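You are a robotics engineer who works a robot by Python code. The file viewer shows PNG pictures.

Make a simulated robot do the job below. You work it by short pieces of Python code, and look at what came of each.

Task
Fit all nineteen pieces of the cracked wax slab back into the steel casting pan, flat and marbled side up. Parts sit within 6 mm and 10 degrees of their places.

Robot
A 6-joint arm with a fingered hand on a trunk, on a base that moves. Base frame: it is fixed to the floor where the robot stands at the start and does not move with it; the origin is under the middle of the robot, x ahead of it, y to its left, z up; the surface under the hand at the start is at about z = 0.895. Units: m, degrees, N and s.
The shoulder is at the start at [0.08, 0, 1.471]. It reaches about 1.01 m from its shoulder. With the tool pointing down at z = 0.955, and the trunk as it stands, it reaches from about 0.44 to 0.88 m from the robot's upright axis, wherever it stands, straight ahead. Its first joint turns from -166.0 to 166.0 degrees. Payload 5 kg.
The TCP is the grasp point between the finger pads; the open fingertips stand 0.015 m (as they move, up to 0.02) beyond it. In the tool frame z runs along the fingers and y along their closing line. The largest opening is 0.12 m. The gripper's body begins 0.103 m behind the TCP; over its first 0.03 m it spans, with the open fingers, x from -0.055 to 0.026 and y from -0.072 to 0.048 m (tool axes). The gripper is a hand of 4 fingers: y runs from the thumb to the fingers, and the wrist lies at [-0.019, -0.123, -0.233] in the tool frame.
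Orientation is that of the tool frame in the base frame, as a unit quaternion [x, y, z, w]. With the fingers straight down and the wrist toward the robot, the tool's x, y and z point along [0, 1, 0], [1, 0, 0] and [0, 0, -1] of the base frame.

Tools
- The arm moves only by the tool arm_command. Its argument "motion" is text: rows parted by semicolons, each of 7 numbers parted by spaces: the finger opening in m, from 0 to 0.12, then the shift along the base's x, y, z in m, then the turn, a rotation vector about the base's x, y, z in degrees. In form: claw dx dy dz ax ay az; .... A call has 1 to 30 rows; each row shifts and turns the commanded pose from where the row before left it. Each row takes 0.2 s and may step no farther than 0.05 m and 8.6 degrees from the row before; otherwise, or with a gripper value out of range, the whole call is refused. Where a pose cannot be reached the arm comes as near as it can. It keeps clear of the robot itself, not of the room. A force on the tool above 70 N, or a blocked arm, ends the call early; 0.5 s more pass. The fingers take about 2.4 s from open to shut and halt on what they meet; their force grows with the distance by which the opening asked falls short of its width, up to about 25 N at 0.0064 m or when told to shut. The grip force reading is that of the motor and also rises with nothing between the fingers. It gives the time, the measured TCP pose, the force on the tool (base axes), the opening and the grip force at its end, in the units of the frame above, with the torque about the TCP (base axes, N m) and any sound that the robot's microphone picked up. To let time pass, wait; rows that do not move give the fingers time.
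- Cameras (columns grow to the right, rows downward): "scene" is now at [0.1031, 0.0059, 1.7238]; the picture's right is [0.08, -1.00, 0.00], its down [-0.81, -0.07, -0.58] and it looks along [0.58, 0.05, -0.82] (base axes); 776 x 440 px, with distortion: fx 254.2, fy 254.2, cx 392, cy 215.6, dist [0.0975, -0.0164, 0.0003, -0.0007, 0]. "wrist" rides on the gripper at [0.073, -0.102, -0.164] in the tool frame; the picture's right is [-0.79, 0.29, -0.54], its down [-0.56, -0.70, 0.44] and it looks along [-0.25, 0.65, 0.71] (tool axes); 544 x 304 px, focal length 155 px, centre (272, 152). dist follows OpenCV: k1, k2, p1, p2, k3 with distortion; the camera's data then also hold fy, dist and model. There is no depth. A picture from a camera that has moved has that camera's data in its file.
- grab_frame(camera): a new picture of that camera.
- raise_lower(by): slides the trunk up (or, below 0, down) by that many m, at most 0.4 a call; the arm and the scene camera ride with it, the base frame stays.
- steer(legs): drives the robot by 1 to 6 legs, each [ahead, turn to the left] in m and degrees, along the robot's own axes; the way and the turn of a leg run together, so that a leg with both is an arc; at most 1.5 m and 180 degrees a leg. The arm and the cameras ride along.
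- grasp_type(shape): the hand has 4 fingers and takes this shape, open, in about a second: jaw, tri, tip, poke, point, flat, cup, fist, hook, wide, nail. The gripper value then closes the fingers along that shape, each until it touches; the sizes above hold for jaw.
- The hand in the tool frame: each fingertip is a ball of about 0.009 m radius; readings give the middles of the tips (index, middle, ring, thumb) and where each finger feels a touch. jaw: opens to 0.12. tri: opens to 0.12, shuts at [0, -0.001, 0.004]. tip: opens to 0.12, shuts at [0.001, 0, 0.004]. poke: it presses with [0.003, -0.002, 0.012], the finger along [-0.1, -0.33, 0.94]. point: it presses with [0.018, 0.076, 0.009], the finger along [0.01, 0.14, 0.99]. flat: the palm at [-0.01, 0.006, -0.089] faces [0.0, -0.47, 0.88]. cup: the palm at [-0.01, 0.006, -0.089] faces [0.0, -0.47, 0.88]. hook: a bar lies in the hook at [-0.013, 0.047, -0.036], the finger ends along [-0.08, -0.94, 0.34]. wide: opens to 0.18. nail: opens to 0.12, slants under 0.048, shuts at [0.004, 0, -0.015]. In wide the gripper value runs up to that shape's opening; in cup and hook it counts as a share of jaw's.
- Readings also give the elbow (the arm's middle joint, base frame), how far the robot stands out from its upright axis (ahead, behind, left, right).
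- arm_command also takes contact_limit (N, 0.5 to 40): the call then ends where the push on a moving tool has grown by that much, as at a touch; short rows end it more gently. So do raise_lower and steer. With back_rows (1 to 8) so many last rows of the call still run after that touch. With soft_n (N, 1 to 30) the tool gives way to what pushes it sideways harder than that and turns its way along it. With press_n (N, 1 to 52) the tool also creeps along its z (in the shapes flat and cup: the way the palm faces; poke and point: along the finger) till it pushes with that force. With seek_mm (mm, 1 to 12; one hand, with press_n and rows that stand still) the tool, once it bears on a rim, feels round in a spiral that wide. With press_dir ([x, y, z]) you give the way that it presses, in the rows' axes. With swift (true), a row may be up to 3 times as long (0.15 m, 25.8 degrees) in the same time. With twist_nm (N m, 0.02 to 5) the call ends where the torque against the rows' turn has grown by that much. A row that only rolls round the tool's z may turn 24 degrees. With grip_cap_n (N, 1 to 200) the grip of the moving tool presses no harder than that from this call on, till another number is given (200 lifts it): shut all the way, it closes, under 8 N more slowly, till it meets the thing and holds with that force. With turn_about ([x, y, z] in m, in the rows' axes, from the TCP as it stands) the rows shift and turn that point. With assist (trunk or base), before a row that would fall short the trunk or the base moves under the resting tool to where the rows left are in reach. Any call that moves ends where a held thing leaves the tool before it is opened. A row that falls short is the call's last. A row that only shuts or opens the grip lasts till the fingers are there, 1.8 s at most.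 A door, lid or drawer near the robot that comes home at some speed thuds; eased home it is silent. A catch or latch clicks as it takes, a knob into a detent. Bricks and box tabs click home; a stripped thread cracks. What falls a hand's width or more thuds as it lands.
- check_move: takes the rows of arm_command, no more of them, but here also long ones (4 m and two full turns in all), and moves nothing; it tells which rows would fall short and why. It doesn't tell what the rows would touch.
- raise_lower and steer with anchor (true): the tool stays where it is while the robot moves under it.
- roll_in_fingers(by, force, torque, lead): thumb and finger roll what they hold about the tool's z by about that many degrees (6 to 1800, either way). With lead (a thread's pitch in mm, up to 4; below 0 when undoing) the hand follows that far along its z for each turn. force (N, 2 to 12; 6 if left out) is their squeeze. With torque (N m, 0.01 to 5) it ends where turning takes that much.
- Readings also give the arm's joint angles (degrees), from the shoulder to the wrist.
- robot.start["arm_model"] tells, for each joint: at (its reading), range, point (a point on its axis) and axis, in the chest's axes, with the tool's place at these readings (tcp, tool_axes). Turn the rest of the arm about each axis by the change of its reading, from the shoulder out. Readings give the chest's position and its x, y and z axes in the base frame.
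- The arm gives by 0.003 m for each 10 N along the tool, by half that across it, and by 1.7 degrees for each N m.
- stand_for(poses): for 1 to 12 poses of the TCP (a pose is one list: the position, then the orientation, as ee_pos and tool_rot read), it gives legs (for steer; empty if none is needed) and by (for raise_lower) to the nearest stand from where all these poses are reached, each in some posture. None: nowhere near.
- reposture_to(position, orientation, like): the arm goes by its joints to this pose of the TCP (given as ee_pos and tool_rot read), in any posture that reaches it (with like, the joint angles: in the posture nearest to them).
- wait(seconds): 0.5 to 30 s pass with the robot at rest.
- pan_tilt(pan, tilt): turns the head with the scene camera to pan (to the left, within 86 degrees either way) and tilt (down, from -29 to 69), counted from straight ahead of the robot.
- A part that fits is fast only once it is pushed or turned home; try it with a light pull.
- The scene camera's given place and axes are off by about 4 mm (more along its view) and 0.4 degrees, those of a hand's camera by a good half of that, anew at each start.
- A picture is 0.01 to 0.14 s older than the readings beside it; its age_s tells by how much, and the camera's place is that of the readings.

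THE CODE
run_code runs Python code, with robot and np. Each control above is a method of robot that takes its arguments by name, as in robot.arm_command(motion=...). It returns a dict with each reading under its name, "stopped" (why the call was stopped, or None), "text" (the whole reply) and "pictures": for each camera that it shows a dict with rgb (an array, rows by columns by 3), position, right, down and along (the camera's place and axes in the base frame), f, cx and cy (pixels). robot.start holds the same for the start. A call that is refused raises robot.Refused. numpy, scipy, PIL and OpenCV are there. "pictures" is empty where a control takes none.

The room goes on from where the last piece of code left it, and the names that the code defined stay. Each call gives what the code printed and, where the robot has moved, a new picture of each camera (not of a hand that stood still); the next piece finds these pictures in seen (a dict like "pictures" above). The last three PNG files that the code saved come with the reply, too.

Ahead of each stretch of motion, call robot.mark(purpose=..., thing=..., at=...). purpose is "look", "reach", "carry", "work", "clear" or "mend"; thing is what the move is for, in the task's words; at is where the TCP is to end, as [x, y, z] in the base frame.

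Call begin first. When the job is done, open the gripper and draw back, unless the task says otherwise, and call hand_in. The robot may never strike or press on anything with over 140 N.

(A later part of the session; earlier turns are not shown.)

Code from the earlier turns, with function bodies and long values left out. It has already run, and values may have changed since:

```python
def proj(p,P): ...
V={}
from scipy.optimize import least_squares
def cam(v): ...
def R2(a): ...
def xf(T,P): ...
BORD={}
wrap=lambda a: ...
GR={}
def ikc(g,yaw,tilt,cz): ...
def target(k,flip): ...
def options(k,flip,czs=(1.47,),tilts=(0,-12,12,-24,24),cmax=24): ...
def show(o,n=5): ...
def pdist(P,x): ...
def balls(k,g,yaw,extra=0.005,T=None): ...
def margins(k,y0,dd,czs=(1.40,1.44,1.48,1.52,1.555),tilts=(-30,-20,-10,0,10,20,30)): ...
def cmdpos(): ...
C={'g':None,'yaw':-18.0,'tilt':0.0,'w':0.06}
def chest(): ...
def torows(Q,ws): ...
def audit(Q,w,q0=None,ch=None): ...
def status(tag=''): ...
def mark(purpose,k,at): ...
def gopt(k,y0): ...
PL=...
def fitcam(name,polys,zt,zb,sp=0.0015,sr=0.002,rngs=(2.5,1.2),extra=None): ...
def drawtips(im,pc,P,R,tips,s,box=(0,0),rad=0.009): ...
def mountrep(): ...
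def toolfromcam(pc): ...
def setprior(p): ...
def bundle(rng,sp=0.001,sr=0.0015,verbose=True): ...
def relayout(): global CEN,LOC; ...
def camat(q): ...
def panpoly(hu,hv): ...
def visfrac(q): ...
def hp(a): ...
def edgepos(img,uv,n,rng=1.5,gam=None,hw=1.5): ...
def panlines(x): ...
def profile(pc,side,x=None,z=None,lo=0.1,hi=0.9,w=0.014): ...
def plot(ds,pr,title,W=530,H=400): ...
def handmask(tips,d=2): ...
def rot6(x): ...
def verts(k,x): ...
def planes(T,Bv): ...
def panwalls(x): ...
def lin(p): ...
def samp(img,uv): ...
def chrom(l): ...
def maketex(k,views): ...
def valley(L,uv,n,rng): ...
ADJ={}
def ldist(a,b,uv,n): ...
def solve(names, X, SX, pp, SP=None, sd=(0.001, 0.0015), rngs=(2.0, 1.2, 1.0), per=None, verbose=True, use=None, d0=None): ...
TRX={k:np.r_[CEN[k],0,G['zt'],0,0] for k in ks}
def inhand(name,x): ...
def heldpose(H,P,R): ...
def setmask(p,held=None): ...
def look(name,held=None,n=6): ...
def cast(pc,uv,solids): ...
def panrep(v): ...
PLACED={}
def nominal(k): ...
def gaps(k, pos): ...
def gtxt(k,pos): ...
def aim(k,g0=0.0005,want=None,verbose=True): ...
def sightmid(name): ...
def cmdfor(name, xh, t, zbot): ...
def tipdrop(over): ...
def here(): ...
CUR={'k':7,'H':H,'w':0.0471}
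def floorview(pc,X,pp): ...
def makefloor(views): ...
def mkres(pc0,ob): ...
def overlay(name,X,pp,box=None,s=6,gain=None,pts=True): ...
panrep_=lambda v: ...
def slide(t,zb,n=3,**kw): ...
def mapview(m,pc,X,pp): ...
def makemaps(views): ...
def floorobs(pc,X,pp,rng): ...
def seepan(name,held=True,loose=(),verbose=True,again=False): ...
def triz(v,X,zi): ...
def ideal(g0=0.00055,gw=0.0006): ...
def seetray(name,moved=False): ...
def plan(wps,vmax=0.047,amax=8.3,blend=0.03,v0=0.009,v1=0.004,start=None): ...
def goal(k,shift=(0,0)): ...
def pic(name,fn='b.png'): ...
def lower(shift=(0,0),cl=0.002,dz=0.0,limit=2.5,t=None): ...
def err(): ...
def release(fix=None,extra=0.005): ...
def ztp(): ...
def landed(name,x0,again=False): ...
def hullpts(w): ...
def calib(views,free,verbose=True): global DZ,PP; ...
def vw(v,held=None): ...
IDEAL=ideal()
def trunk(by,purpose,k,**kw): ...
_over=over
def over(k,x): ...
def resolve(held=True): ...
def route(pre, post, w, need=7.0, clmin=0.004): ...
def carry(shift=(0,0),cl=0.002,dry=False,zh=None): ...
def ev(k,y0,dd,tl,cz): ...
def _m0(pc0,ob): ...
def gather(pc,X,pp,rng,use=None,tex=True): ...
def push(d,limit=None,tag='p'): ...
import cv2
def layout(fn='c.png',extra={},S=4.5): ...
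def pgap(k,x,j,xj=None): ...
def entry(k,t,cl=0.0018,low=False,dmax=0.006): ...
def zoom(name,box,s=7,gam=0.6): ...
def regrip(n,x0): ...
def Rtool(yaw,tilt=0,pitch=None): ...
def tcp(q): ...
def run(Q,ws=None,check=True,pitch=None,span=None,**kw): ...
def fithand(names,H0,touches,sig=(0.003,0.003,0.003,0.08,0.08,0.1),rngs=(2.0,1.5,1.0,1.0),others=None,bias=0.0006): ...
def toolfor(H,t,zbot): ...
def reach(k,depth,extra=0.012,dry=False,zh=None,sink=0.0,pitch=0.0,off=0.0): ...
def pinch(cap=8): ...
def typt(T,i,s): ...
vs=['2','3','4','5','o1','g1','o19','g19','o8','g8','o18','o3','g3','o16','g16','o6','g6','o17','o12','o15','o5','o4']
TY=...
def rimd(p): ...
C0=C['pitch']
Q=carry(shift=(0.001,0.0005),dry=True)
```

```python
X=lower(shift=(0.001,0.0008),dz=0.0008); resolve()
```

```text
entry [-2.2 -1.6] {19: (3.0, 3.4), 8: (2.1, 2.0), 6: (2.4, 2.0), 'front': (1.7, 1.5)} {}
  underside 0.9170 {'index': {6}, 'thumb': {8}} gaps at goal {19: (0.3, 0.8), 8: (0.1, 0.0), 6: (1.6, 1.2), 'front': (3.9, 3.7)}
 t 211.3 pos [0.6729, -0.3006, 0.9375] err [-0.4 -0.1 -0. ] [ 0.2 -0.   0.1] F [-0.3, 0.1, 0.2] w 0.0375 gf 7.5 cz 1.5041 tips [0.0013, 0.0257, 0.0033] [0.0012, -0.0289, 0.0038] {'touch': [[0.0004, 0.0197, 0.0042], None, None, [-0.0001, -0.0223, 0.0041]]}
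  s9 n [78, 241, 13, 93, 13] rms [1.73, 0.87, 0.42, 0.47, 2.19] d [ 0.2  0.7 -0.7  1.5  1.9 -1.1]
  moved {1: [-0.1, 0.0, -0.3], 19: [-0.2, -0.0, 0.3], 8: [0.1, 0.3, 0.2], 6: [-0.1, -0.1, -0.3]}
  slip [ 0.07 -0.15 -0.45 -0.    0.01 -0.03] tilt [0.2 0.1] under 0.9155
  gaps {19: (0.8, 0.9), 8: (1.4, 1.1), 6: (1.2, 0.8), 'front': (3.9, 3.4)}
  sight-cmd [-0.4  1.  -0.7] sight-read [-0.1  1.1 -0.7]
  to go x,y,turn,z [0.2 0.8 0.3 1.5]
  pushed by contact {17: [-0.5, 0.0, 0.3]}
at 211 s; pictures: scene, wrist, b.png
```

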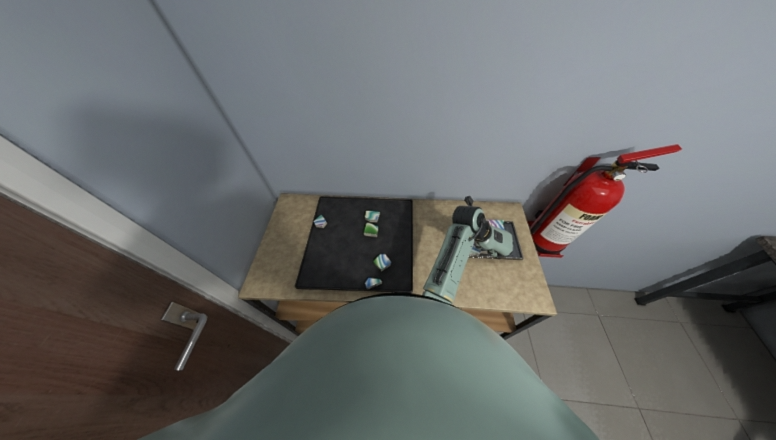

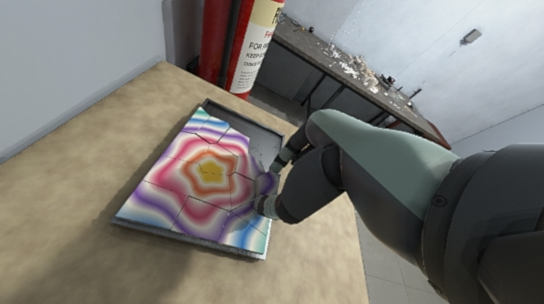

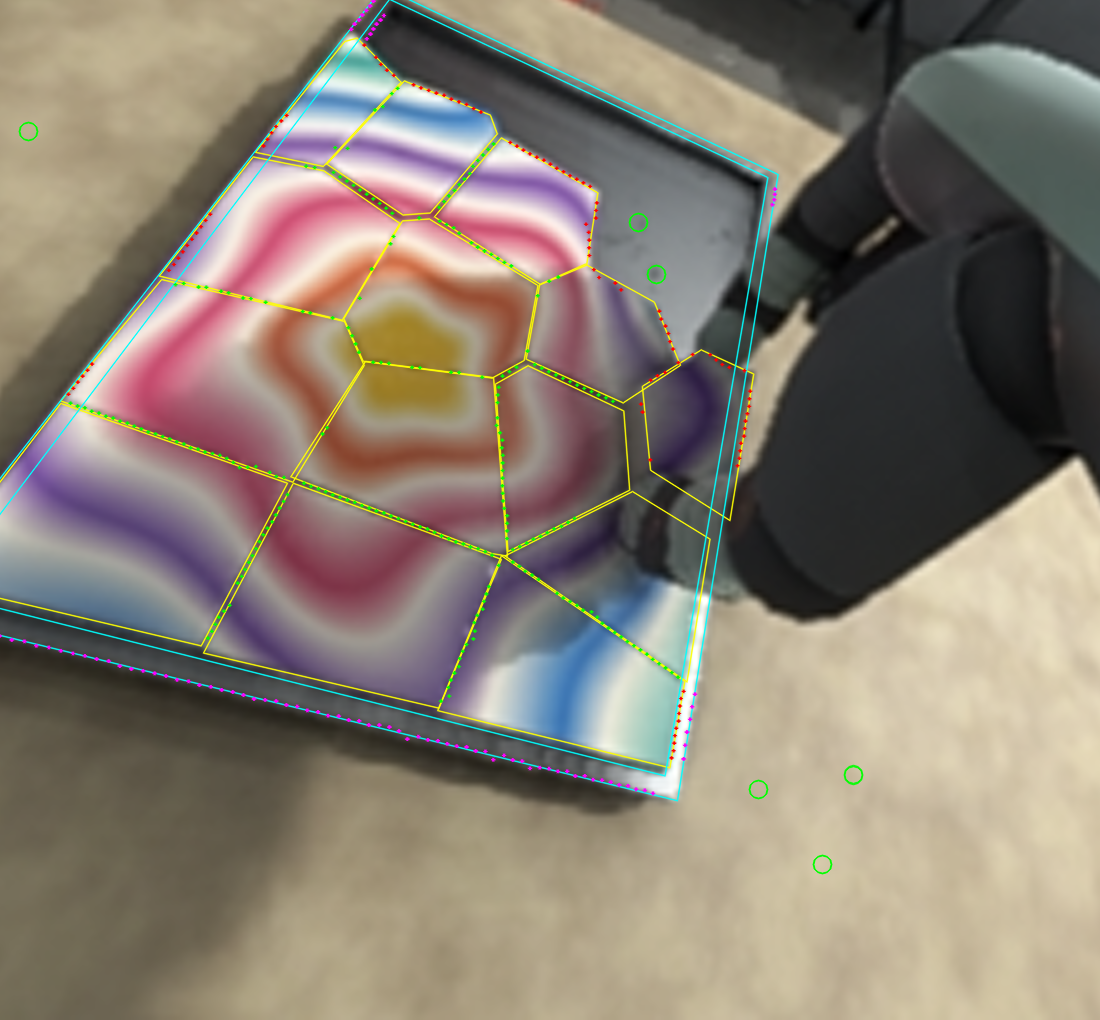

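```python
X=release(fix=(0,0.3,0,1.2))
```

```text
t 213.2 pos [0.6728, -0.3001, 0.938] err [-0.5  0.1 -0.7] [ 0.2 -0.   0.1] F [0.9, 0.0, -0.2] w 0.0464 gf 0.1 cz 1.5041 tips [-0.0002, 0.032, 0.0048] [-0.0005, -0.0333, 0.0044] {'mean force': [0.22, 0.16, -0.27]}
  r9 n [78, 235, 14, 96, 13] rms [1.75, 0.88, 0.42, 0.58, 2.23] d [ 0.2  0.4 -0.7  1.   1.6 -1.5]
  moved {17: [0.4, -0.0, -0.2], 6: [-0.1, 0.1, -0.3]}
  sight-cmd [-0.4  0.7 -1.1] sight-read [ 0.   0.6 -0.3]
  landed 9 shift [-0.9  1.1 -0.3] free fit dz,tilt [-0.1  0.4  2.7] +- [1.9 2.3 2.9] gaps {19: (1.2, 1.2), 8: (0.4, 0.1), 6: (2.7, 2.2), 'front': (3.1, 2.4)} off nominal [1.4 2.3] -0.8
at 213 s; pictures: scene, wrist, b.png
```

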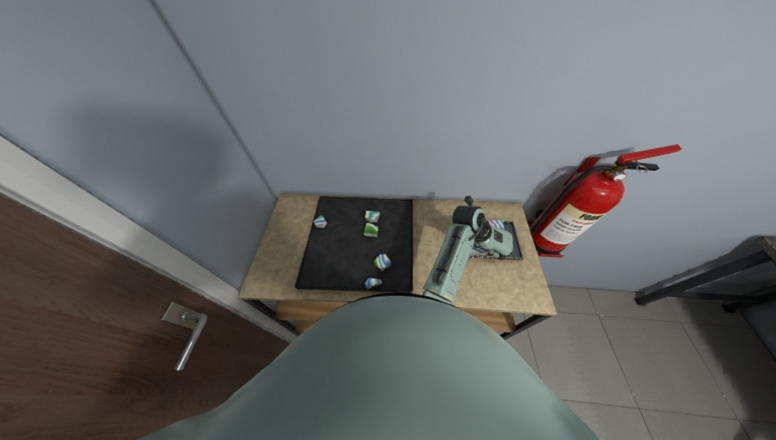

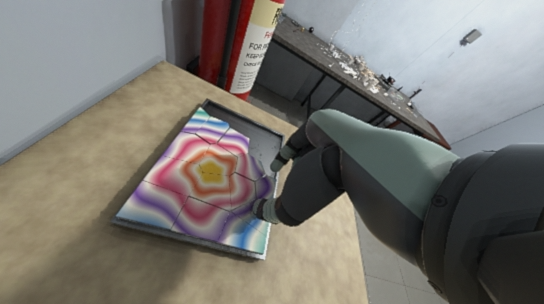

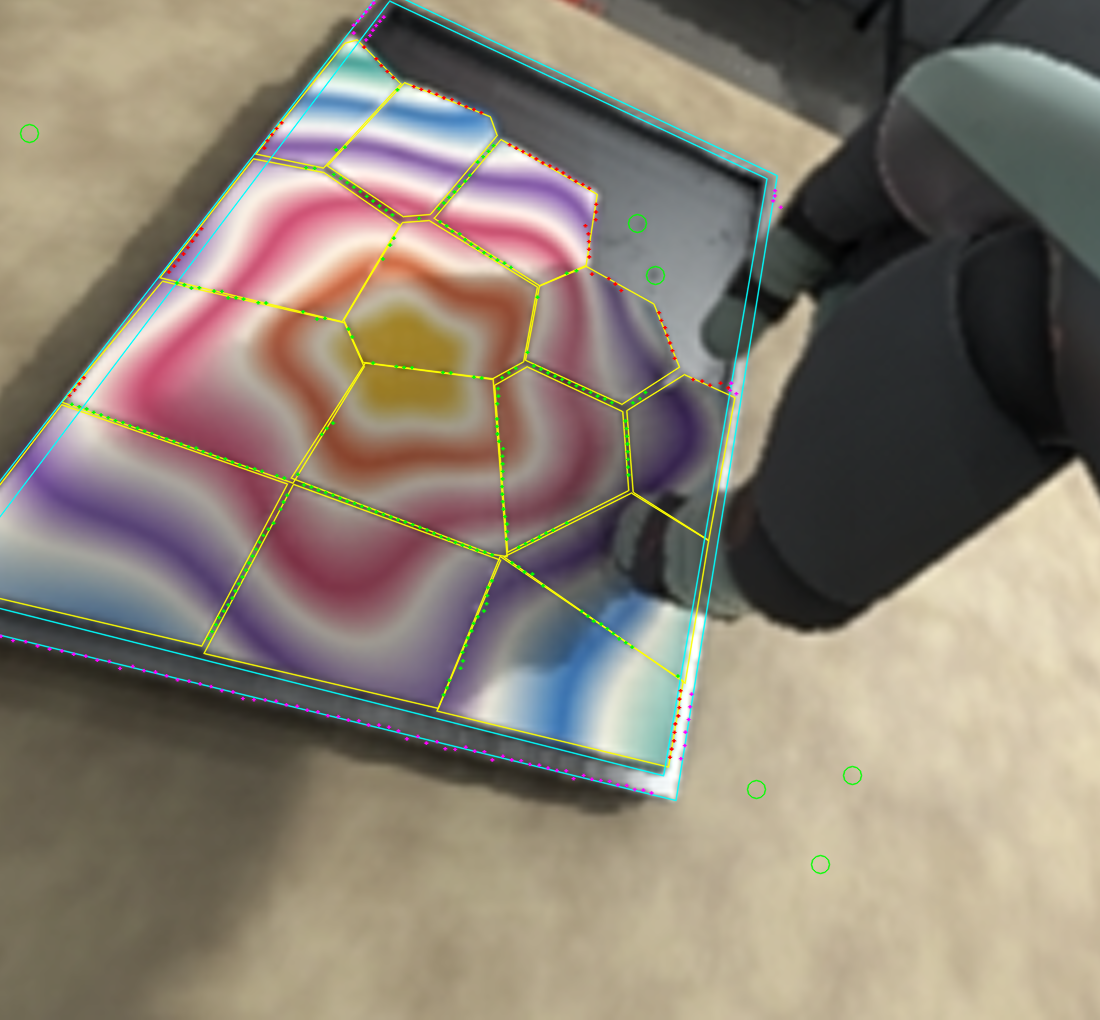

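```python
for k in PLACED: print(k,((PLACED[k][:2]-IDEAL[k][:2])*1e3).round(1),round(wrap(np.degrees(PLACED[k][2]-IDEAL[k][2])),1),gtxt(k,PLACED))
for k in TRX: print(k,gtxt(k,{**{j:IDEAL[j] for j in TRX},**PLACED}))
layout(); print(gopt(10,84)); print(ev(10,84,-88,0,chest()[2]))
Q=reach(10,0.003,dry=True)
```

```text
7 [ 0.4 -0.1] 0.5 {5: (0.6, 0.5), 15: (1.0, 1.1), 'left': (0.3, 1.1), 'back': (0.2, 0.3)}
5 [0.1 0.2] -0.4 {7: (0.5, 0.6), 17: (-0.9, -0.2), 4: (0.1, 0.7), 1: (0.2, 0.1), 'back': (1.0, -0.1)}
15 [-0.1  0.1] 0.7 {7: (1.1, 1.0), 17: (0.5, 1.1), 12: (-0.0, -0.5), 'left': (0.0, 0.8)}
17 [ 1.2 -0.3] -0.2 {5: (-0.2, -0.9), 15: (1.1, 0.5), 1: (-0.2, 0.0), 19: (0.2, 0.3)}
12 [0.8 0.1] 0.6 {15: (-0.5, -0.0), 8: (-0.2, 0.4), 'left': (0.3, 0.8), 'front': (3.5, 3.5)}
4 [0.3 0.5] -0.5 {5: (0.7, 0.1), 1: (0.1, 0.3), 18: (1.5, 1.7), 3: (2.9, 2.4), 'back': (0.3, 0.1)}
1 [0.8 0.2] -0.2 {5: (0.1, 0.2), 17: (0.0, -0.2), 4: (0.3, 0.1), 19: (1.8, 1.8), 3: (2.0, 2.0), 16: (0.7, 1.5), 6: (0.4, 0.5)}
19 [0.7 1.3] -0.2 {17: (0.3, 0.2), 1: (1.8, 1.8), 8: (0.6, 0.9), 6: (1.9, 1.6), 9: (1.2, 1.2)}
8 [0.  0.9] -0.2 {12: (0.4, -0.2), 19: (0.9, 0.6), 9: (0.1, 0.4), 'front': (2.9, 3.1)}
18 [ 0.3 -0.4] -0.7 {4: (1.7, 1.5), 3: (0.4, 0.6), 'back': (0.8, 0.1)}
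3 [ 0.5 -1.6] -0.7 {4: (2.4, 2.9), 1: (2.0, 2.0), 18: (0.6, 0.4), 16: (1.5, 1.7)}
16 [-0.1 -0.1] -1.1 {1: (1.5, 0.7), 3: (1.7, 1.5), 6: (-0.1, -0.3)}
6 [1.  0.1] 0.7 {1: (0.5, 0.4), 19: (1.6, 1.9), 16: (-0.3, -0.1), 9: (2.2, 2.7)}
9 [-0.1  1.3] -0.6 {19: (1.2, 1.2), 8: (0.4, 0.1), 6: (2.7, 2.2), 'front': (3.1, 2.4)}
2 {11: (1.2, 0.9), 13: (0.8, 0.6), 14: (0.8, 1.2), 16: (0.3, 1.3), 6: (1.5, 0.6)}
10 {13: (0.6, 0.4), 18: (0.1, 0.6), 3: (-1.5, -0.7), 'right': (2.1, 2.2), 'back': (0.5, 0.5)}
11 {2: (0.9, 1.2), 13: (0.4, 0.4), 14: (0.3, 0.3), 'right': (1.9, 2.5), 'front': (2.6, 3.2)}
13 {2: (0.6, 0.8), 10: (0.4, 0.6), 11: (0.4, 0.4), 3: (-0.2, -0.2), 16: (0.1, 0.5), 'right': (2.9, 2.7)}
14 {2: (1.2, 0.8), 11: (0.3, 0.3), 6: (1.4, 1.1), 9: (1.7, 2.0), 'front': (3.2, 2.3)}
{'phi': 84, 's': np.float64(0.001), 'ang': np.float64(6.521868160855493), 'off': np.float64(0.0002431311742860185), 'vd': np.float64(0.014287038501609065), 'c': array([-0.00088502,  0.00114642]), 'w': np.float64(0.0513057396509156), 'e': (4, 2), 'cost': np.float64(6.886564922284521)}
24/24 22/28 cl 47 39
  route (0, 0) {'n': 27.0, 'mg': 23.6, 'at': 27.0, 'cl': 46.7, 'clat': 26.0, 'dq': 7.5}
reach 10 g 7 51 open 0.0633 mg 23.6 cl 46.7 max turn 8.14
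at 213 s; pictures: c.png
```

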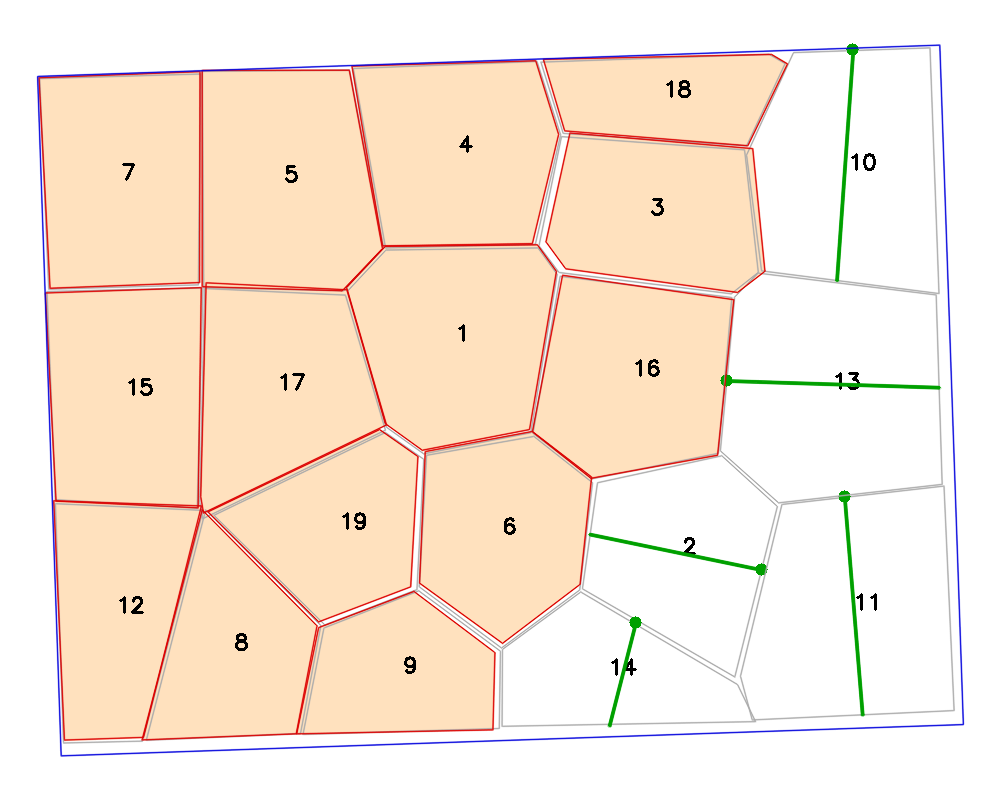

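```python
OFFT=np.array([0.0003,0.0018,0]); r=reach(10,0.003,pitch=0.0); X=pinch()
```

```text
route (0, 0) {'n': 27.0, 'mg': 23.8, 'at': 27.0, 'cl': 47.2, 'clat': 26.0, 'dq': 7.5}
reach 10 g 7 51 open 0.0633 mg 23.8 cl 47.2 max turn 8.14
 t 219.0 pos [0.7947, 0.1359, 0.9187] err [-0.7  1.2 -0.3] [-0.1  0.2 -0.2] F [-0.2, 0.4, 0.3] w 0.0621 gf 0.1 cz 1.5041 tips [-0.0003, 0.0411, 0.0056] [-0.0009, -0.0421, 0.0039] {}
  o10 n [363, 0, 4, 0, 0] rms [0.84, 0, 0.65, 0, 0] d [-0.4 -2.6 -1.1  1.  -0.1 -1. ]
  sight-cmd [-0.7 -2.  -1.1] sight-read [ 0.1 -3.1 -0.8]
  correct [0.4 0.2 1.1]
 t 220.7 pos [0.7944, 0.1362, 0.9186] err [-1.4  1.3 -1.6] [-0.2  0.2 -0.2] F [1.2, 0.5, 0.5] w 0.0462 gf 8.1 cz 1.5041 tips [-0.0006, 0.0315, 0.0051] [0.0005, -0.033, 0.0039] {'touch': [[0.0006, 0.0257, 0.0051], None, None, [-0.0007, -0.0268, 0.0046]]}
  g10 n [360, 0, 4, 0, 0] rms [0.72, 0, 0.67, 0, 0] d [-0.3 -2.7 -0.3  0.8 -0.4 -1.8]
  sight-cmd [-0.7 -2.1 -0.9] sight-read [ 0.7 -3.4  0.6]
  piece moved [ 0.7   1.03 -0.12] +- [0.21 0.16 0.48]
  in hand [-1.6  0.2  1.2] depth index, thumb [3.9, 2.7]
at 221 s; pictures: scene, wrist, a.png
```

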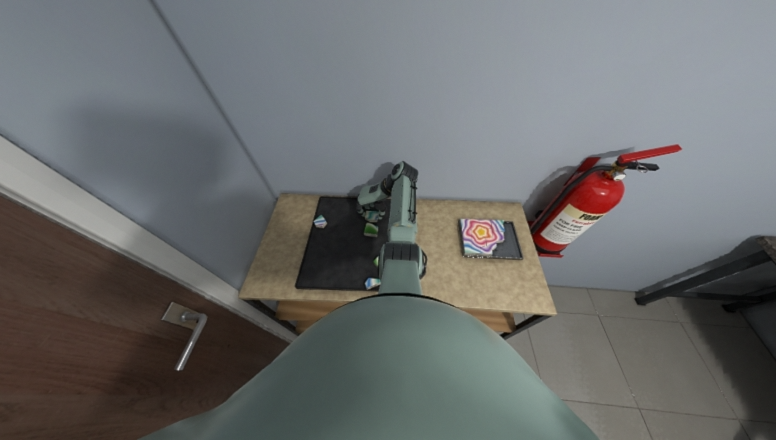

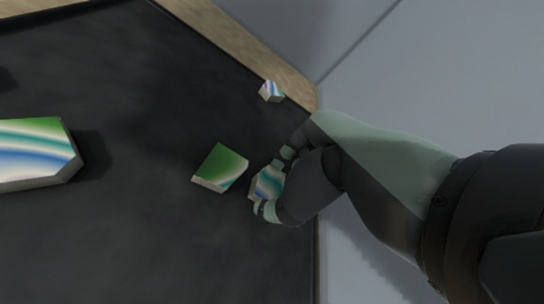

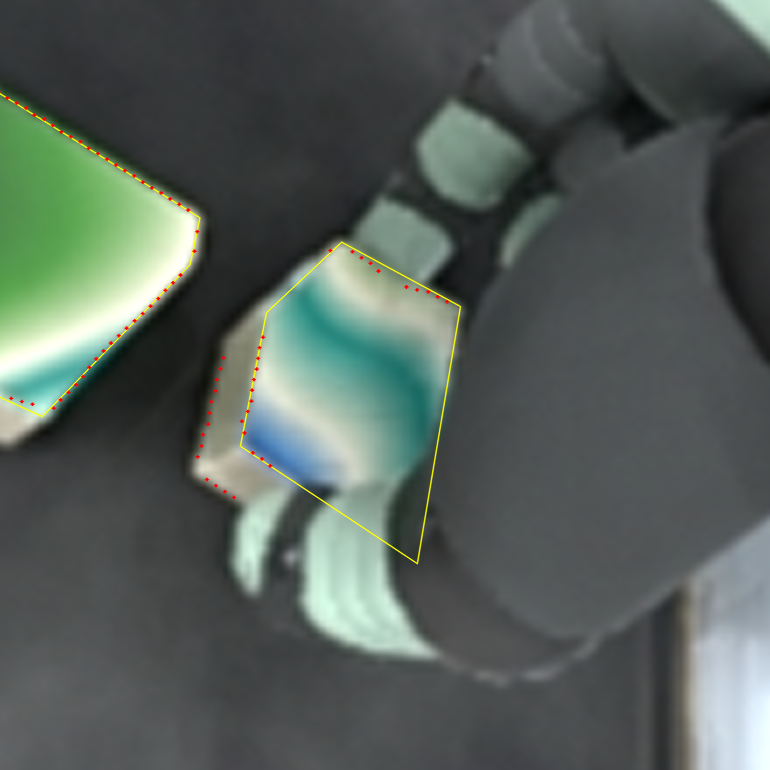

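```python
CUR['turn']=-88; CUR['zmin']=0.9125; OFFP=np.array([0.0018,-0.0012,0.001])
Q=carry(shift=(-0.0012,0.0007),dry=True)
if audit(Q,CUR['w'])['mg']>2: X=carry(shift=(-0.0012,0.0007))
```

```text
entry [ 0.5 -4.3] {18: (3.7, 4.2), 3: (2.0, 2.8), 'right': (-1.5, -1.4), 'back': (1.4, 1.4)} {}
  release underside 0.9125 {'index': {'rim'}}
  route (0, 0) {'n': 17.0, 'mg': 23.9, 'at': 0.0, 'cl': 35.6, 'clat': 17.0, 'dq': 5.0}
carry 10 [ 0.7848 -0.4018  0.9423 -3.9139  0.    ]
entry [ 0.5 -4.3] {18: (3.7, 4.2), 3: (2.0, 2.8), 'right': (-1.5, -1.4), 'back': (1.4, 1.4)} {}
  release underside 0.9125 {'index': {'rim'}}
  route (0, 0) {'n': 17.0, 'mg': 23.9, 'at': 0.0, 'cl': 35.6, 'clat': 17.0, 'dq': 5.0}
carry 10 [ 0.7848 -0.4018  0.9423 -3.9139  0.    ]
 t 224.7 pos [0.7843, -0.4026, 0.9461] err [-0.5 -0.8 -0.2] [0.2 0.3 0. ] F [-0.4, 0.1, -0.5] w 0.0466 gf 7.8 cz 1.5041 tips [-0.0006, 0.0315, 0.0051] [0.0004, -0.0325, 0.0032] {'touch': [[0.0001, 0.0258, 0.0049], None, None, [-0.0006, -0.0254, 0.0031]]}
  c10 n [382, 385, 14, 171, 32] rms [1.41, 0.94, 0.45, 0.53, 1.56] d [-2.1  0.2 -0.7  1.5  1.4  0.5]
  moved {12: [-0.1, 0.1, -0.4], 19: [0.2, 0.1, 0.3], 8: [0.1, 0.0, -0.7], 6: [0.1, 0.3, -0.0]}
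  slip [ 0.21 -0.23 -0.23 -0.02  0.59  1.19] tilt [0.7 1.5] under 0.926
  gaps {18: (5.1, 5.6), 3: (3.3, 4.1), 'right': (-2.8, -2.7), 'back': (2.0, 2.0)}
  sight-cmd [-2.6  0.1 -1.1] sight-read [-2.1  0.9 -0.9]
at 225 s; pictures: scene, wrist, b.png
```

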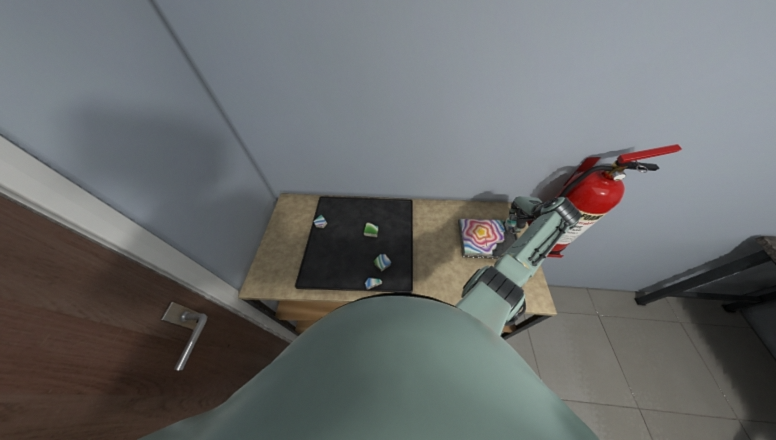

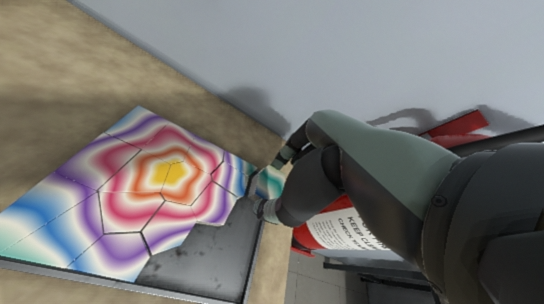

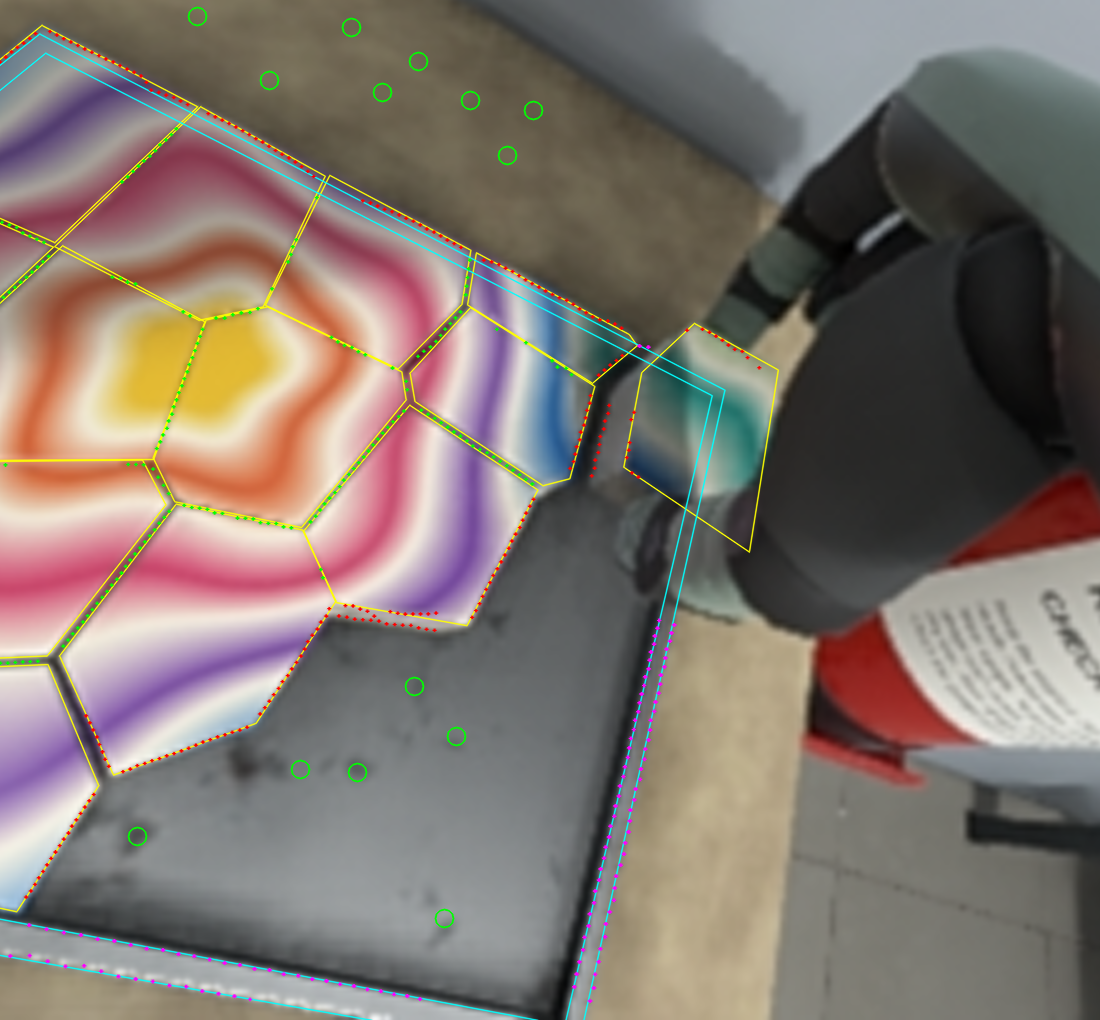

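```python
X=lower(shift=(-0.001,0.0009),dz=0.0004); resolve()
```

```text
entry [ 0.5 -4.4] {18: (3.5, 4.0), 3: (2.0, 2.7), 'right': (-1.4, -1.3), 'back': (1.2, 1.1)} {16: np.float64(10.4)}
  underside 0.9129 {'index': {'rim'}} gaps at goal {18: (-0.3, 0.2), 3: (-2.5, -1.7), 'right': (3.0, 3.1), 'back': (1.5, 1.5)}
 t 226.2 pos [0.7846, -0.3949, 0.9326] err [-0.9  1.2 -0.6] [0.1 0.4 0.1] F [-0.2, -0.8, 0.4] w 0.0466 gf 8.3 cz 1.5041 tips [-0.0006, 0.0315, 0.0051] [0.0004, -0.0325, 0.0032] {'touch': [[0.0003, 0.026, 0.0051], None, None, [0.0004, -0.0252, 0.0029]]}
  s10 n [394, 407, 14, 134, 31] rms [1.25, 1.0, 0.47, 0.55, 2.09] d [-1.7  0.5 -1.1  2.7  0.9  0.6]
  moved {17: [0.0, 0.4, 0.0], 1: [-0.3, 0.6, 0.3], 18: [-0.0, 1.2, -0.3], 3: [-0.1, 2.9, 0.9], 16: [0.2, -0.1, 0.3]}
  slip [ 0.08  0.02  0.14 -0.03  0.3   0.77] tilt [1.  2.3] under 0.9122
  gaps {18: (-1.0, -0.4), 3: (-0.8, -0.4), 'right': (4.3, 4.6), 'back': (0.6, 0.7)}
  sight-cmd [-2.3  1.7 -1.7] sight-read [-1.4  0.4 -1.1]
  to go x,y,turn,z [-0.2 -1.7 -0.2  0.7]
  pushed by contact {17: [-0.5, 0.1, 0.2], 4: [0.2, 0.6, 0.3], 18: [0.3, 0.6, 0.5], 3: [-0.2, 0.5, 0.2]}
at 226 s; pictures: scene, wrist, b.png
```

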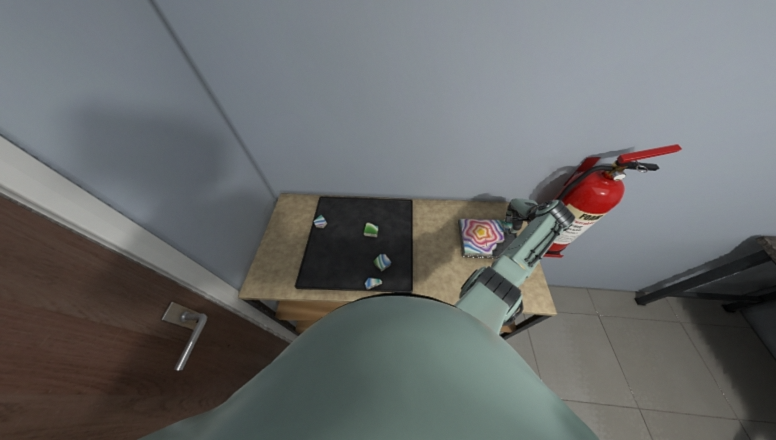

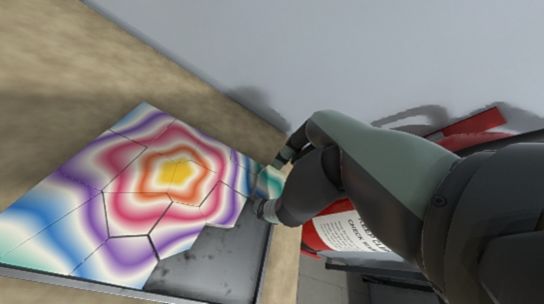

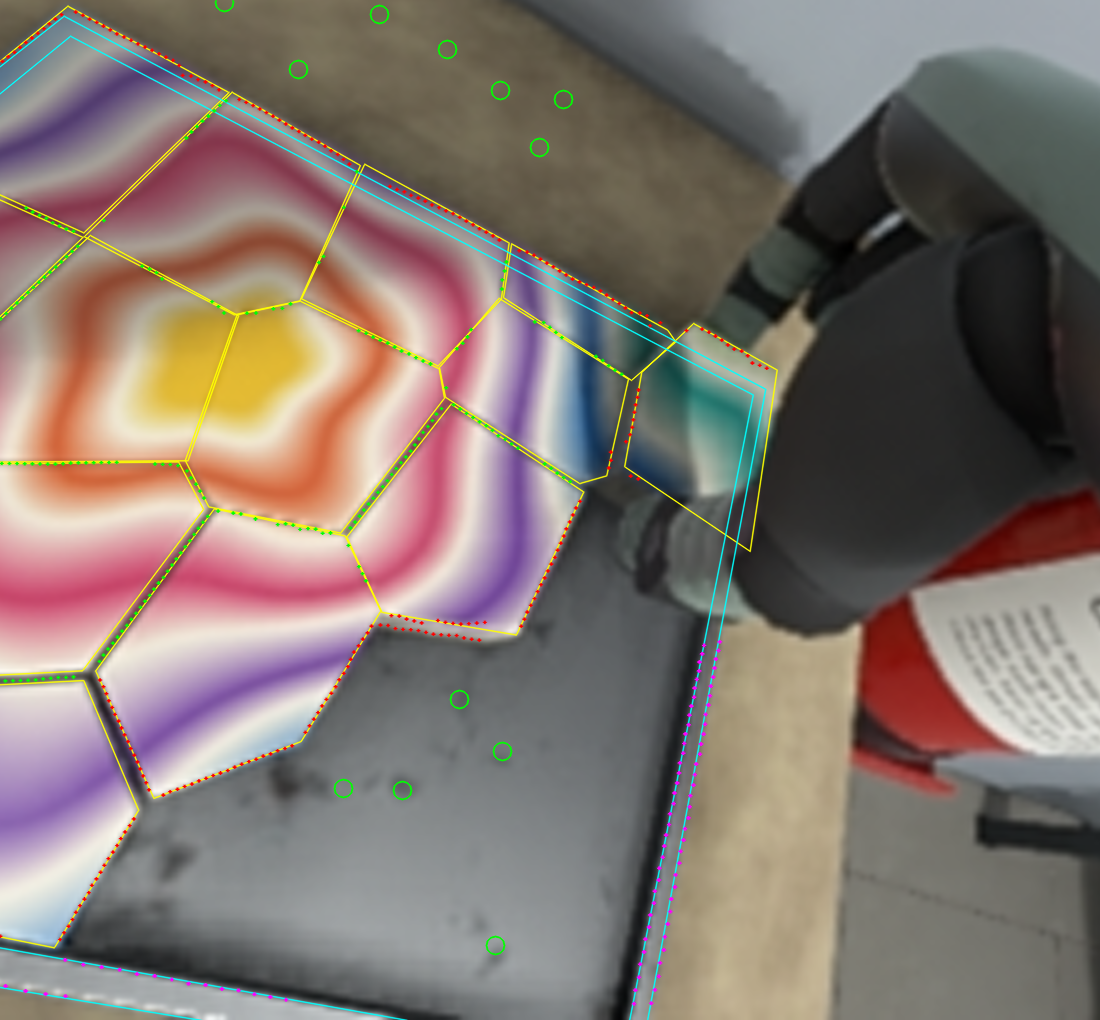

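```python
print(_over(10,CUR['x']))
k=10; CUR['H']=inhand(CUR['view'],CUR['x']); h=here(); Q=np.array([h,h+[-0.0008,-0.0008,-0.0008,0,0],h+[-0.0008,-0.0008,-0.0036,0,0]])
mark('carry',k,tcp(Q[-1])[0]); r=run(Q,contact_limit=2.0); status(); X=seepan('p10'); 
if not r['stopped'] and r['force'][2]<1.2: X=release()
```

```text
(np.float64(0.9081588412607722), {'index': {'rim'}})
 t 226.9 pos [0.7838, -0.3976, 0.9294] err [-0.9 -0.7 -0.2] [0.1 0.4 0.1] F [0.2, 0.5, -1.0] w 0.0466 gf 7.8 cz 1.5041 tips [-0.0006, 0.0315, 0.0051] [0.0004, -0.0325, 0.0032] {'touch': [[-0.0004, 0.0257, 0.0043], None, None, [-0.0001, -0.0249, 0.0038]]}
  p10 n [375, 376, 14, 122, 28] rms [1.33, 0.95, 0.46, 0.45, 1.81] d [-2.2  1.  -0.4  1.5  1.8  0.2]
  moved {17: [0.5, -0.0, -0.2], 4: [-0.2, -0.5, -0.1], 18: [-0.2, -0.4, -0.4], 3: [0.6, -0.2, -0.1]}
  slip [ 0.04  0.08 -0.13 -0.03  0.31  0.39] tilt [1.3 2.7] under 0.9096
  gaps {18: (1.1, 1.7), 3: (0.8, 1.1), 'right': (2.9, 3.1), 'back': (2.1, 2.2)}
  sight-cmd [-2.9  0.9 -0.8] sight-read [-2.   1.6 -0.6]
 t 228.4 pos [0.7838, -0.3976, 0.9298] err [-0.9 -0.7  0.2] [ 0.1  0.2 -0.1] F [0.9, 0.1, -0.3] w 0.0559 gf 0.0 cz 1.5041 tips [-0.0005, 0.0372, 0.0049] [-0.001, -0.0377, 0.0031] {'mean force': [0.07, -0.05, 0.04]}
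  r10 n [406, 408, 15, 136, 28] rms [1.25, 1.01, 0.47, 0.56, 1.74] d [-2.   0.9 -0.1  0.9  2.6  1.5]
  moved {10: [-0.4, -0.5, 0.1]}
  sight-cmd [-2.8  0.9 -0.3] sight-read [-1.9  1.5 -0.6]
  landed 10 shift [-0.5  0.1 -1.5] free fit dz,tilt [-0.3  2.2  2. ] +- [1.5 1.2 0.9] gaps {18: (1.7, 1.8), 3: (0.8, 0.5), 'right': (3.7, 2.6), 'back': (3.1, 2.4)} off nominal [-1.5  2.4] -1.3
at 228 s; pictures: scene, wrist, b.png
```

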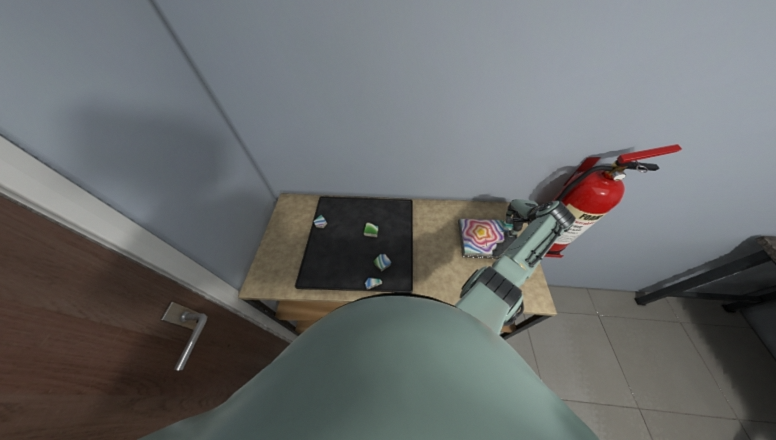

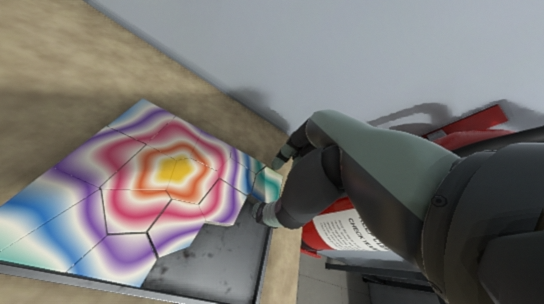

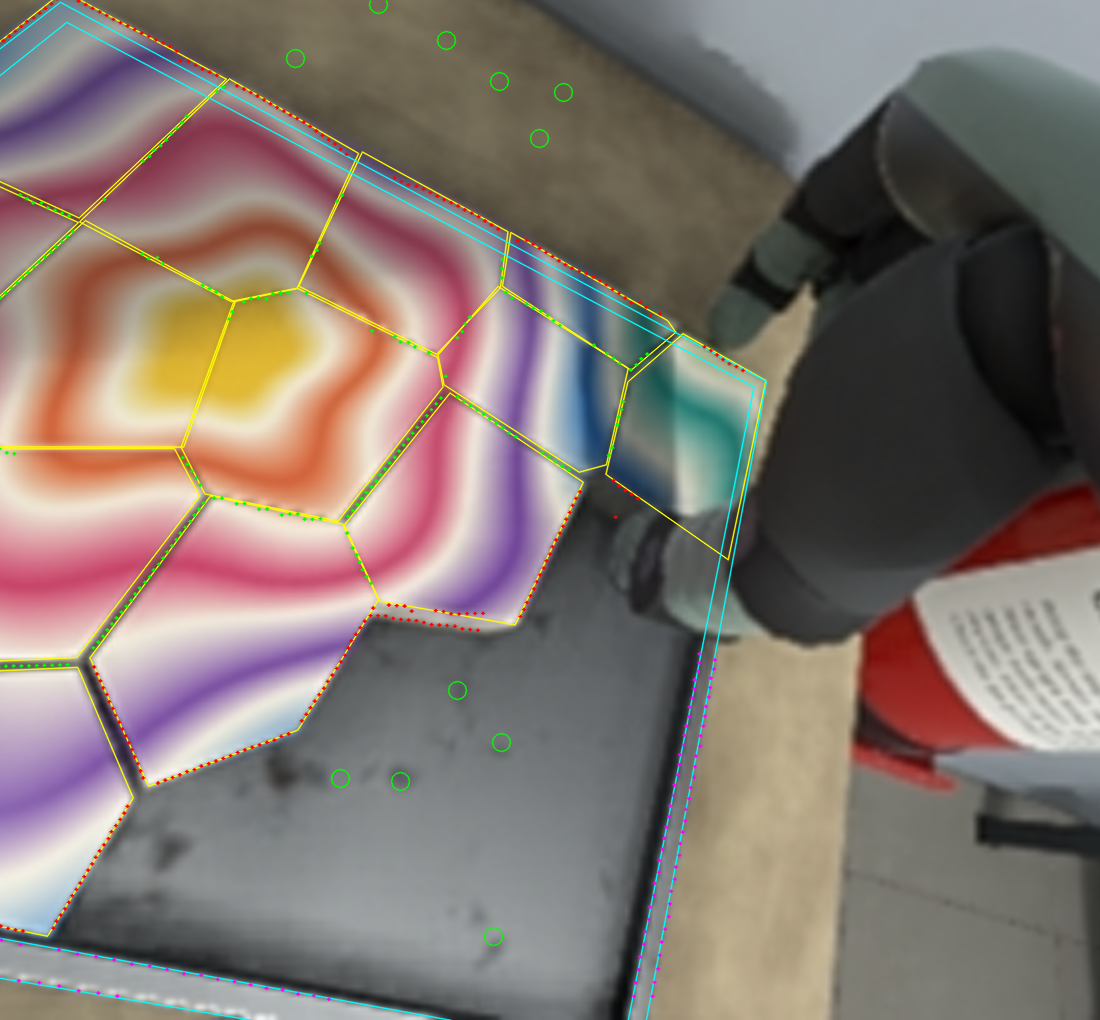

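```python
k=13
for g in GR[13]: print({a:(np.round(b,4) if not isinstance(b,tuple) else b) for a,b in g.items()})
print({j:v for (i,j),v in ADJ.items() if i==13},{i:b for (kk,i),b in BORD.items() if kk==13}, np.degrees(IDEAL[13][2]))
```

```text
'e': (5, -1), 'cost': np.float64(34.8253)}
{'phi': np.int64(75), 's': np.float64(-0.005), 'ang': np.float64(24.2876), 'off': np.float64(0.0019), 'vd': np.float64(0.0), 'c': array([ 0.0041, -0.0041]), 'w': np.float64(0.0545), 'e': (5, -1), 'cost': np.float64(35.1795)}
{'phi': np.int64(78), 's': np.float64(-0.005), 'ang': np.float64(26.434), 'off': np.float64(0.0018), 'vd': np.float64(0.0018), 'c': array([ 0.0044, -0.0035]), 'w': np.float64(0.0547), 'e': (5, 2), 'cost': np.float64(33.4401)}
{'phi': np.int64(81), 's': np.float64(-0.004), 'ang': np.float64(30.3464), 'off': np.float64(0.0008), 'vd': np.float64(0.0029), 'c': array([ 0.0037, -0.0025]), 'w': np.float64(0.0559), 'e': (5, 2), 'cost': np.float64(33.7068)}
{'phi': np.int64(84), 's': np.float64(-0.003), 'ang': np.float64(34.1914), 'off': np.float64(0.0002), 'vd': np.float64(0.0035), 'c': array([ 0.0029, -0.0015]), 'w': np.float64(0.0573), 'e': (5, 2), 'cost': np.float64(35.4732)}
{'phi': np.int64(87), 's': np.float64(0.004), 'ang': np.float64(15.7875), 'off': np.float64(0.0044), 'vd': np.float64(0.0), 'c': array([-0.004,  0.001]), 'w': np.float64(0.0622), 'e': (-1, -1), 'cost': np.float64(30.3605)}
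{'phi': np.int64(90), 's': np.float64(0.003), 'ang': np.float64(11.4468), 'off': np.float64(0.0033), 'vd': np.float64(0.0), 'c': array([-0.003 ,  0.0011]), 'w': np.float64(0.0621), 'e': (-1, 2), 'cost': np.float64(24.3922)}
{'phi': np.int64(93), 's': np.float64(0.001), 'ang': np.float64(13.9329), 'off': np.float64(0.0012), 'vd': np.float64(0.0), 'c': array([-0.0011,  0.0011]), 'w': np.float64(0.0621), 'e': (-1, 2), 'cost': np.float64(23.7185)}
{'phi': np.int64(96), 's': np.float64(0.0), 'ang': np.float64(17.6158), 'off': np.float64(0.0005), 'vd': np.float64(0.0), 'c': array([-0.0001,  0.0013]), 'w': np.float64(0.062), 'e': (-1, -1), 'cost': np.float64(26.4)}
{'phi': np.int64(99), 's': np.float64(0.0), 'ang': np.float64(30.7317), 'off': np.float64(0.0005), 'vd': np.float64(0.0), 'c': array([-0.0002,  0.0013]), 'w': np.float64(0.0614), 'e': (-1, -1), 'cost': np.float64(39.5159)}
{'phi': np.int64(102), 's': np.float64(-0.001), 'ang': np.float64(36.2389), 'off': np.float64(0.0002), 'vd': np.float64(0.0), 'c': array([0.0006, 0.002 ]), 'w': np.float64(0.0597), 'e': (-1, 3), 'cost': np.float64(44.5835)}
{'phi': np.int64(105), 's': np.float64(-0.005), 'ang': np.float64(32.3231), 'off': np.float64(0.0028), 'vd': np.float64(0.0), 'c': array([0.0039, 0.0046]), 'w': np.float64(0.0568), 'e': (-1, 3), 'cost': np.float64(44.4643)}
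{'phi': np.int64(108), 's': np.float64(0.001), 'ang': np.float64(39.1848), 'off': np.float64(0.0006), 'vd': np.float64(0.0028), 'c': array([-0.0012,  0.0003]), 'w': np.float64(0.0554), 'e': (0, 3), 'cost': np.float64(42.5119)}
{'phi': np.int64(111), 's': np.float64(0.0), 'ang': np.float64(35.5991), 'off': np.float64(0.0004), 'vd': np.float64(0.0047), 'c': array([-0.0004,  0.001 ]), 'w': np.float64(0.0537), 'e': (0, 3), 'cost': np.float64(36.1368)}
{'phi': np.int64(114), 's': np.float64(0.0), 'ang': np.float64(31.9187), 'off': np.float64(0.0004), 'vd': np.float64(0.0068), 'c': array([-0.0004,  0.0008]), 'w': np.float64(0.0521), 'e': (0, 3), 'cost': np.float64(32.5331)}
{'phi': np.int64(117), 's': np.float64(0.0), 'ang': np.float64(28.1256), 'off': np.float64(0.0005), 'vd': np.float64(0.0089), 'c': array([-0.0003,  0.0006]), 'w': np.float64(0.0508), 'e': (0, 3), 'cost': np.float64(28.8082)}
{'phi': np.int64(120), 's': np.float64(0.001), 'ang': np.float64(24.2424), 'off': np.float64(0.0005), 'vd': np.float64(0.0105), 'c': array([-0.001 , -0.0002]), 'w': np.float64(0.0496), 'e': (0, 3), 'cost': np.float64(24.9542)}
{'phi': np.int64(123), 's': np.float64(0.001), 'ang': np.float64(20.2477), 'off': np.float64(0.0005), 'vd': np.float64(0.0123), 'c': array([-0.001 , -0.0003]), 'w': np.float64(0.0487), 'e': (0, 3), 'cost': np.float64(20.9255)}
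{'phi': np.int64(126), 's': np.float64(0.001), 'ang': np.float64(16.1727), 'off': np.float64(0.0004), 'vd': np.float64(0.0141), 'c': array([-0.0009, -0.0004]), 'w': np.float64(0.0481), 'e': (0, 3), 'cost': np.float64(16.8239)}
{'phi': np.int64(129), 's': np.float64(0.001), 'ang': np.float64(12.0346), 'off': np.float64(0.0004), 'vd': np.float64(0.0158), 'c': array([-0.0009, -0.0005]), 'w': np.float64(0.0476), 'e': (0, 3), 'cost': np.float64(12.6664)}
{'phi': np.int64(132), 's': np.float64(0.001), 'ang': np.float64(7.8527), 'off': np.float64(0.0004), 'vd': np.float64(0.0167), 'c': array([-0.0008, -0.0006]), 'w': np.float64(0.0473), 'e': (0, 3), 'cost': np.float64(8.4725)}
{'phi': np.int64(135), 's': np.float64(0.001), 'ang': np.float64(3.6482), 'off': np.float64(0.0004), 'vd': np.float64(0.015), 'c': array([-0.0007, -0.0007]), 'w': np.float64(0.0472), 'e': (0, 3), 'cost': np.float64(4.2637)}
{'phi': np.int64(138), 's': np.float64(0.001), 'ang': np.float64(7.6746), 'off': np.float64(0.0004), 'vd': np.float64(0.0133), 'c': array([-0.0006, -0.0008]), 'w': np.float64(0.0473), 'e': (0, 3), 'cost': np.float64(8.2932)}
{'phi': np.int64(141), 's': np.float64(0.001), 'ang': np.float64(11.8579), 'off': np.float64(0.0004), 'vd': np.float64(0.0115), 'c': array([-0.0006, -0.0008]), 'w': np.float64(0.0476), 'e': (0, 3), 'cost': np.float64(12.4874)}
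{'phi': np.int64(144), 's': np.float64(0.001), 'ang': np.float64(15.9983), 'off': np.float64(0.0004), 'vd': np.float64(0.0097), 'c': array([-0.0005, -0.0009]), 'w': np.float64(0.048), 'e': (0, 3), 'cost': np.float64(16.646)}
{'phi': np.int64(147), 's': np.float64(0.001), 'ang': np.float64(20.0763), 'off': np.float64(0.0004), 'vd': np.float64(0.0079), 'c': array([-0.0004, -0.001 ]), 'w': np.float64(0.0487), 'e': (0, 3), 'cost': np.float64(20.7497)}
{'phi': np.int64(150), 's': np.float64(0.001), 'ang': np.float64(24.0748), 'off': np.float64(0.0005), 'vd': np.float64(0.006), 'c': array([-0.0003, -0.001 ]), 'w': np.float64(0.0496), 'e': (0, 3), 'cost': np.float64(24.7811)}
{'phi': np.int64(153), 's': np.float64(0.001), 'ang': np.float64(27.9795), 'off': np.float64(0.0005), 'vd': np.float64(0.0041), 'c': array([-0.0001, -0.0011]), 'w': np.float64(0.0506), 'e': (0, 3), 'cost': np.float64(28.7258)}
{'phi': np.int64(156), 's': np.float64(-0.005), 'ang': np.float64(21.8763), 'off': np.float64(0.0034), 'vd': np.float64(0.0), 'c': array([0.0041, 0.0037]), 'w': np.float64(0.0518), 'e': (0, -1), 'cost': np.float64(34.9431)}
{'phi': np.int64(159), 's': np.float64(-0.005), 'ang': np.float64(23.7346), 'off': np.float64(0.0025), 'vd': np.float64(0.0), 'c': array([0.0038, 0.0039]), 'w': np.float64(0.0522), 'e': (0, -1), 'cost': np.float64(35.4108)}
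{'phi': np.int64(162), 's': np.float64(-0.005), 'ang': np.float64(25.602), 'off': np.float64(0.0015), 'vd': np.float64(0.0), 'c': array([0.0032, 0.0042]), 'w': np.float64(0.0524), 'e': (0, -1), 'cost': np.float64(35.8775)}
{'phi': np.int64(165), 's': np.float64(-0.005), 'ang': np.float64(27.4857), 'off': np.float64(0.0012), 'vd': np.float64(0.0015), 'c': array([0.0025, 0.0045]), 'w': np.float64(0.0524), 'e': (0, 4), 'cost': np.float64(34.3822)}
{'phi': np.int64(168), 's': np.float64(-0.005), 'ang': np.float64(31.3984), 'off': np.float64(0.0013), 'vd': np.float64(0.0035), 'c': array([0.0017, 0.0047]), 'w': np.float64(0.0528), 'e': (0, 4), 'cost': np.float64(34.2716)}
{'phi': np.int64(171), 's': np.float64(0.003), 'ang': np.float64(19.0585), 'off': np.float64(0.0035), 'vd': np.float64(0.0), 'c': array([-0.0016, -0.0028]), 'w': np.float64(0.059), 'e': (-1, -1), 'cost': np.float64(32.2393)}
{'phi': np.int64(174), 's': np.float64(0.003), 'ang': np.float64(12.0986), 'off': np.float64(0.0035), 'vd': np.float64(0.0), 'c': array([-0.0017, -0.0028]), 'w': np.float64(0.0591), 'e': (-1, -1), 'cost': np.float64(25.2794)}
{'phi': np.int64(177), 's': np.float64(0.001), 'ang': np.float64(11.0925), 'off': np.float64(0.0018), 'vd': np.float64(0.0), 'c': array([-0.0018, -0.0009]), 'w': np.float64(0.0584), 'e': (-1, 4), 'cost': np.float64(21.7255)}
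{16: 3, 11: 5, 10: 1, 2: 4, 3: 2} {0: array([-1.,  0.])} 493.1973387492736
at 228 s; pictures: none, as the robot has not moved
```

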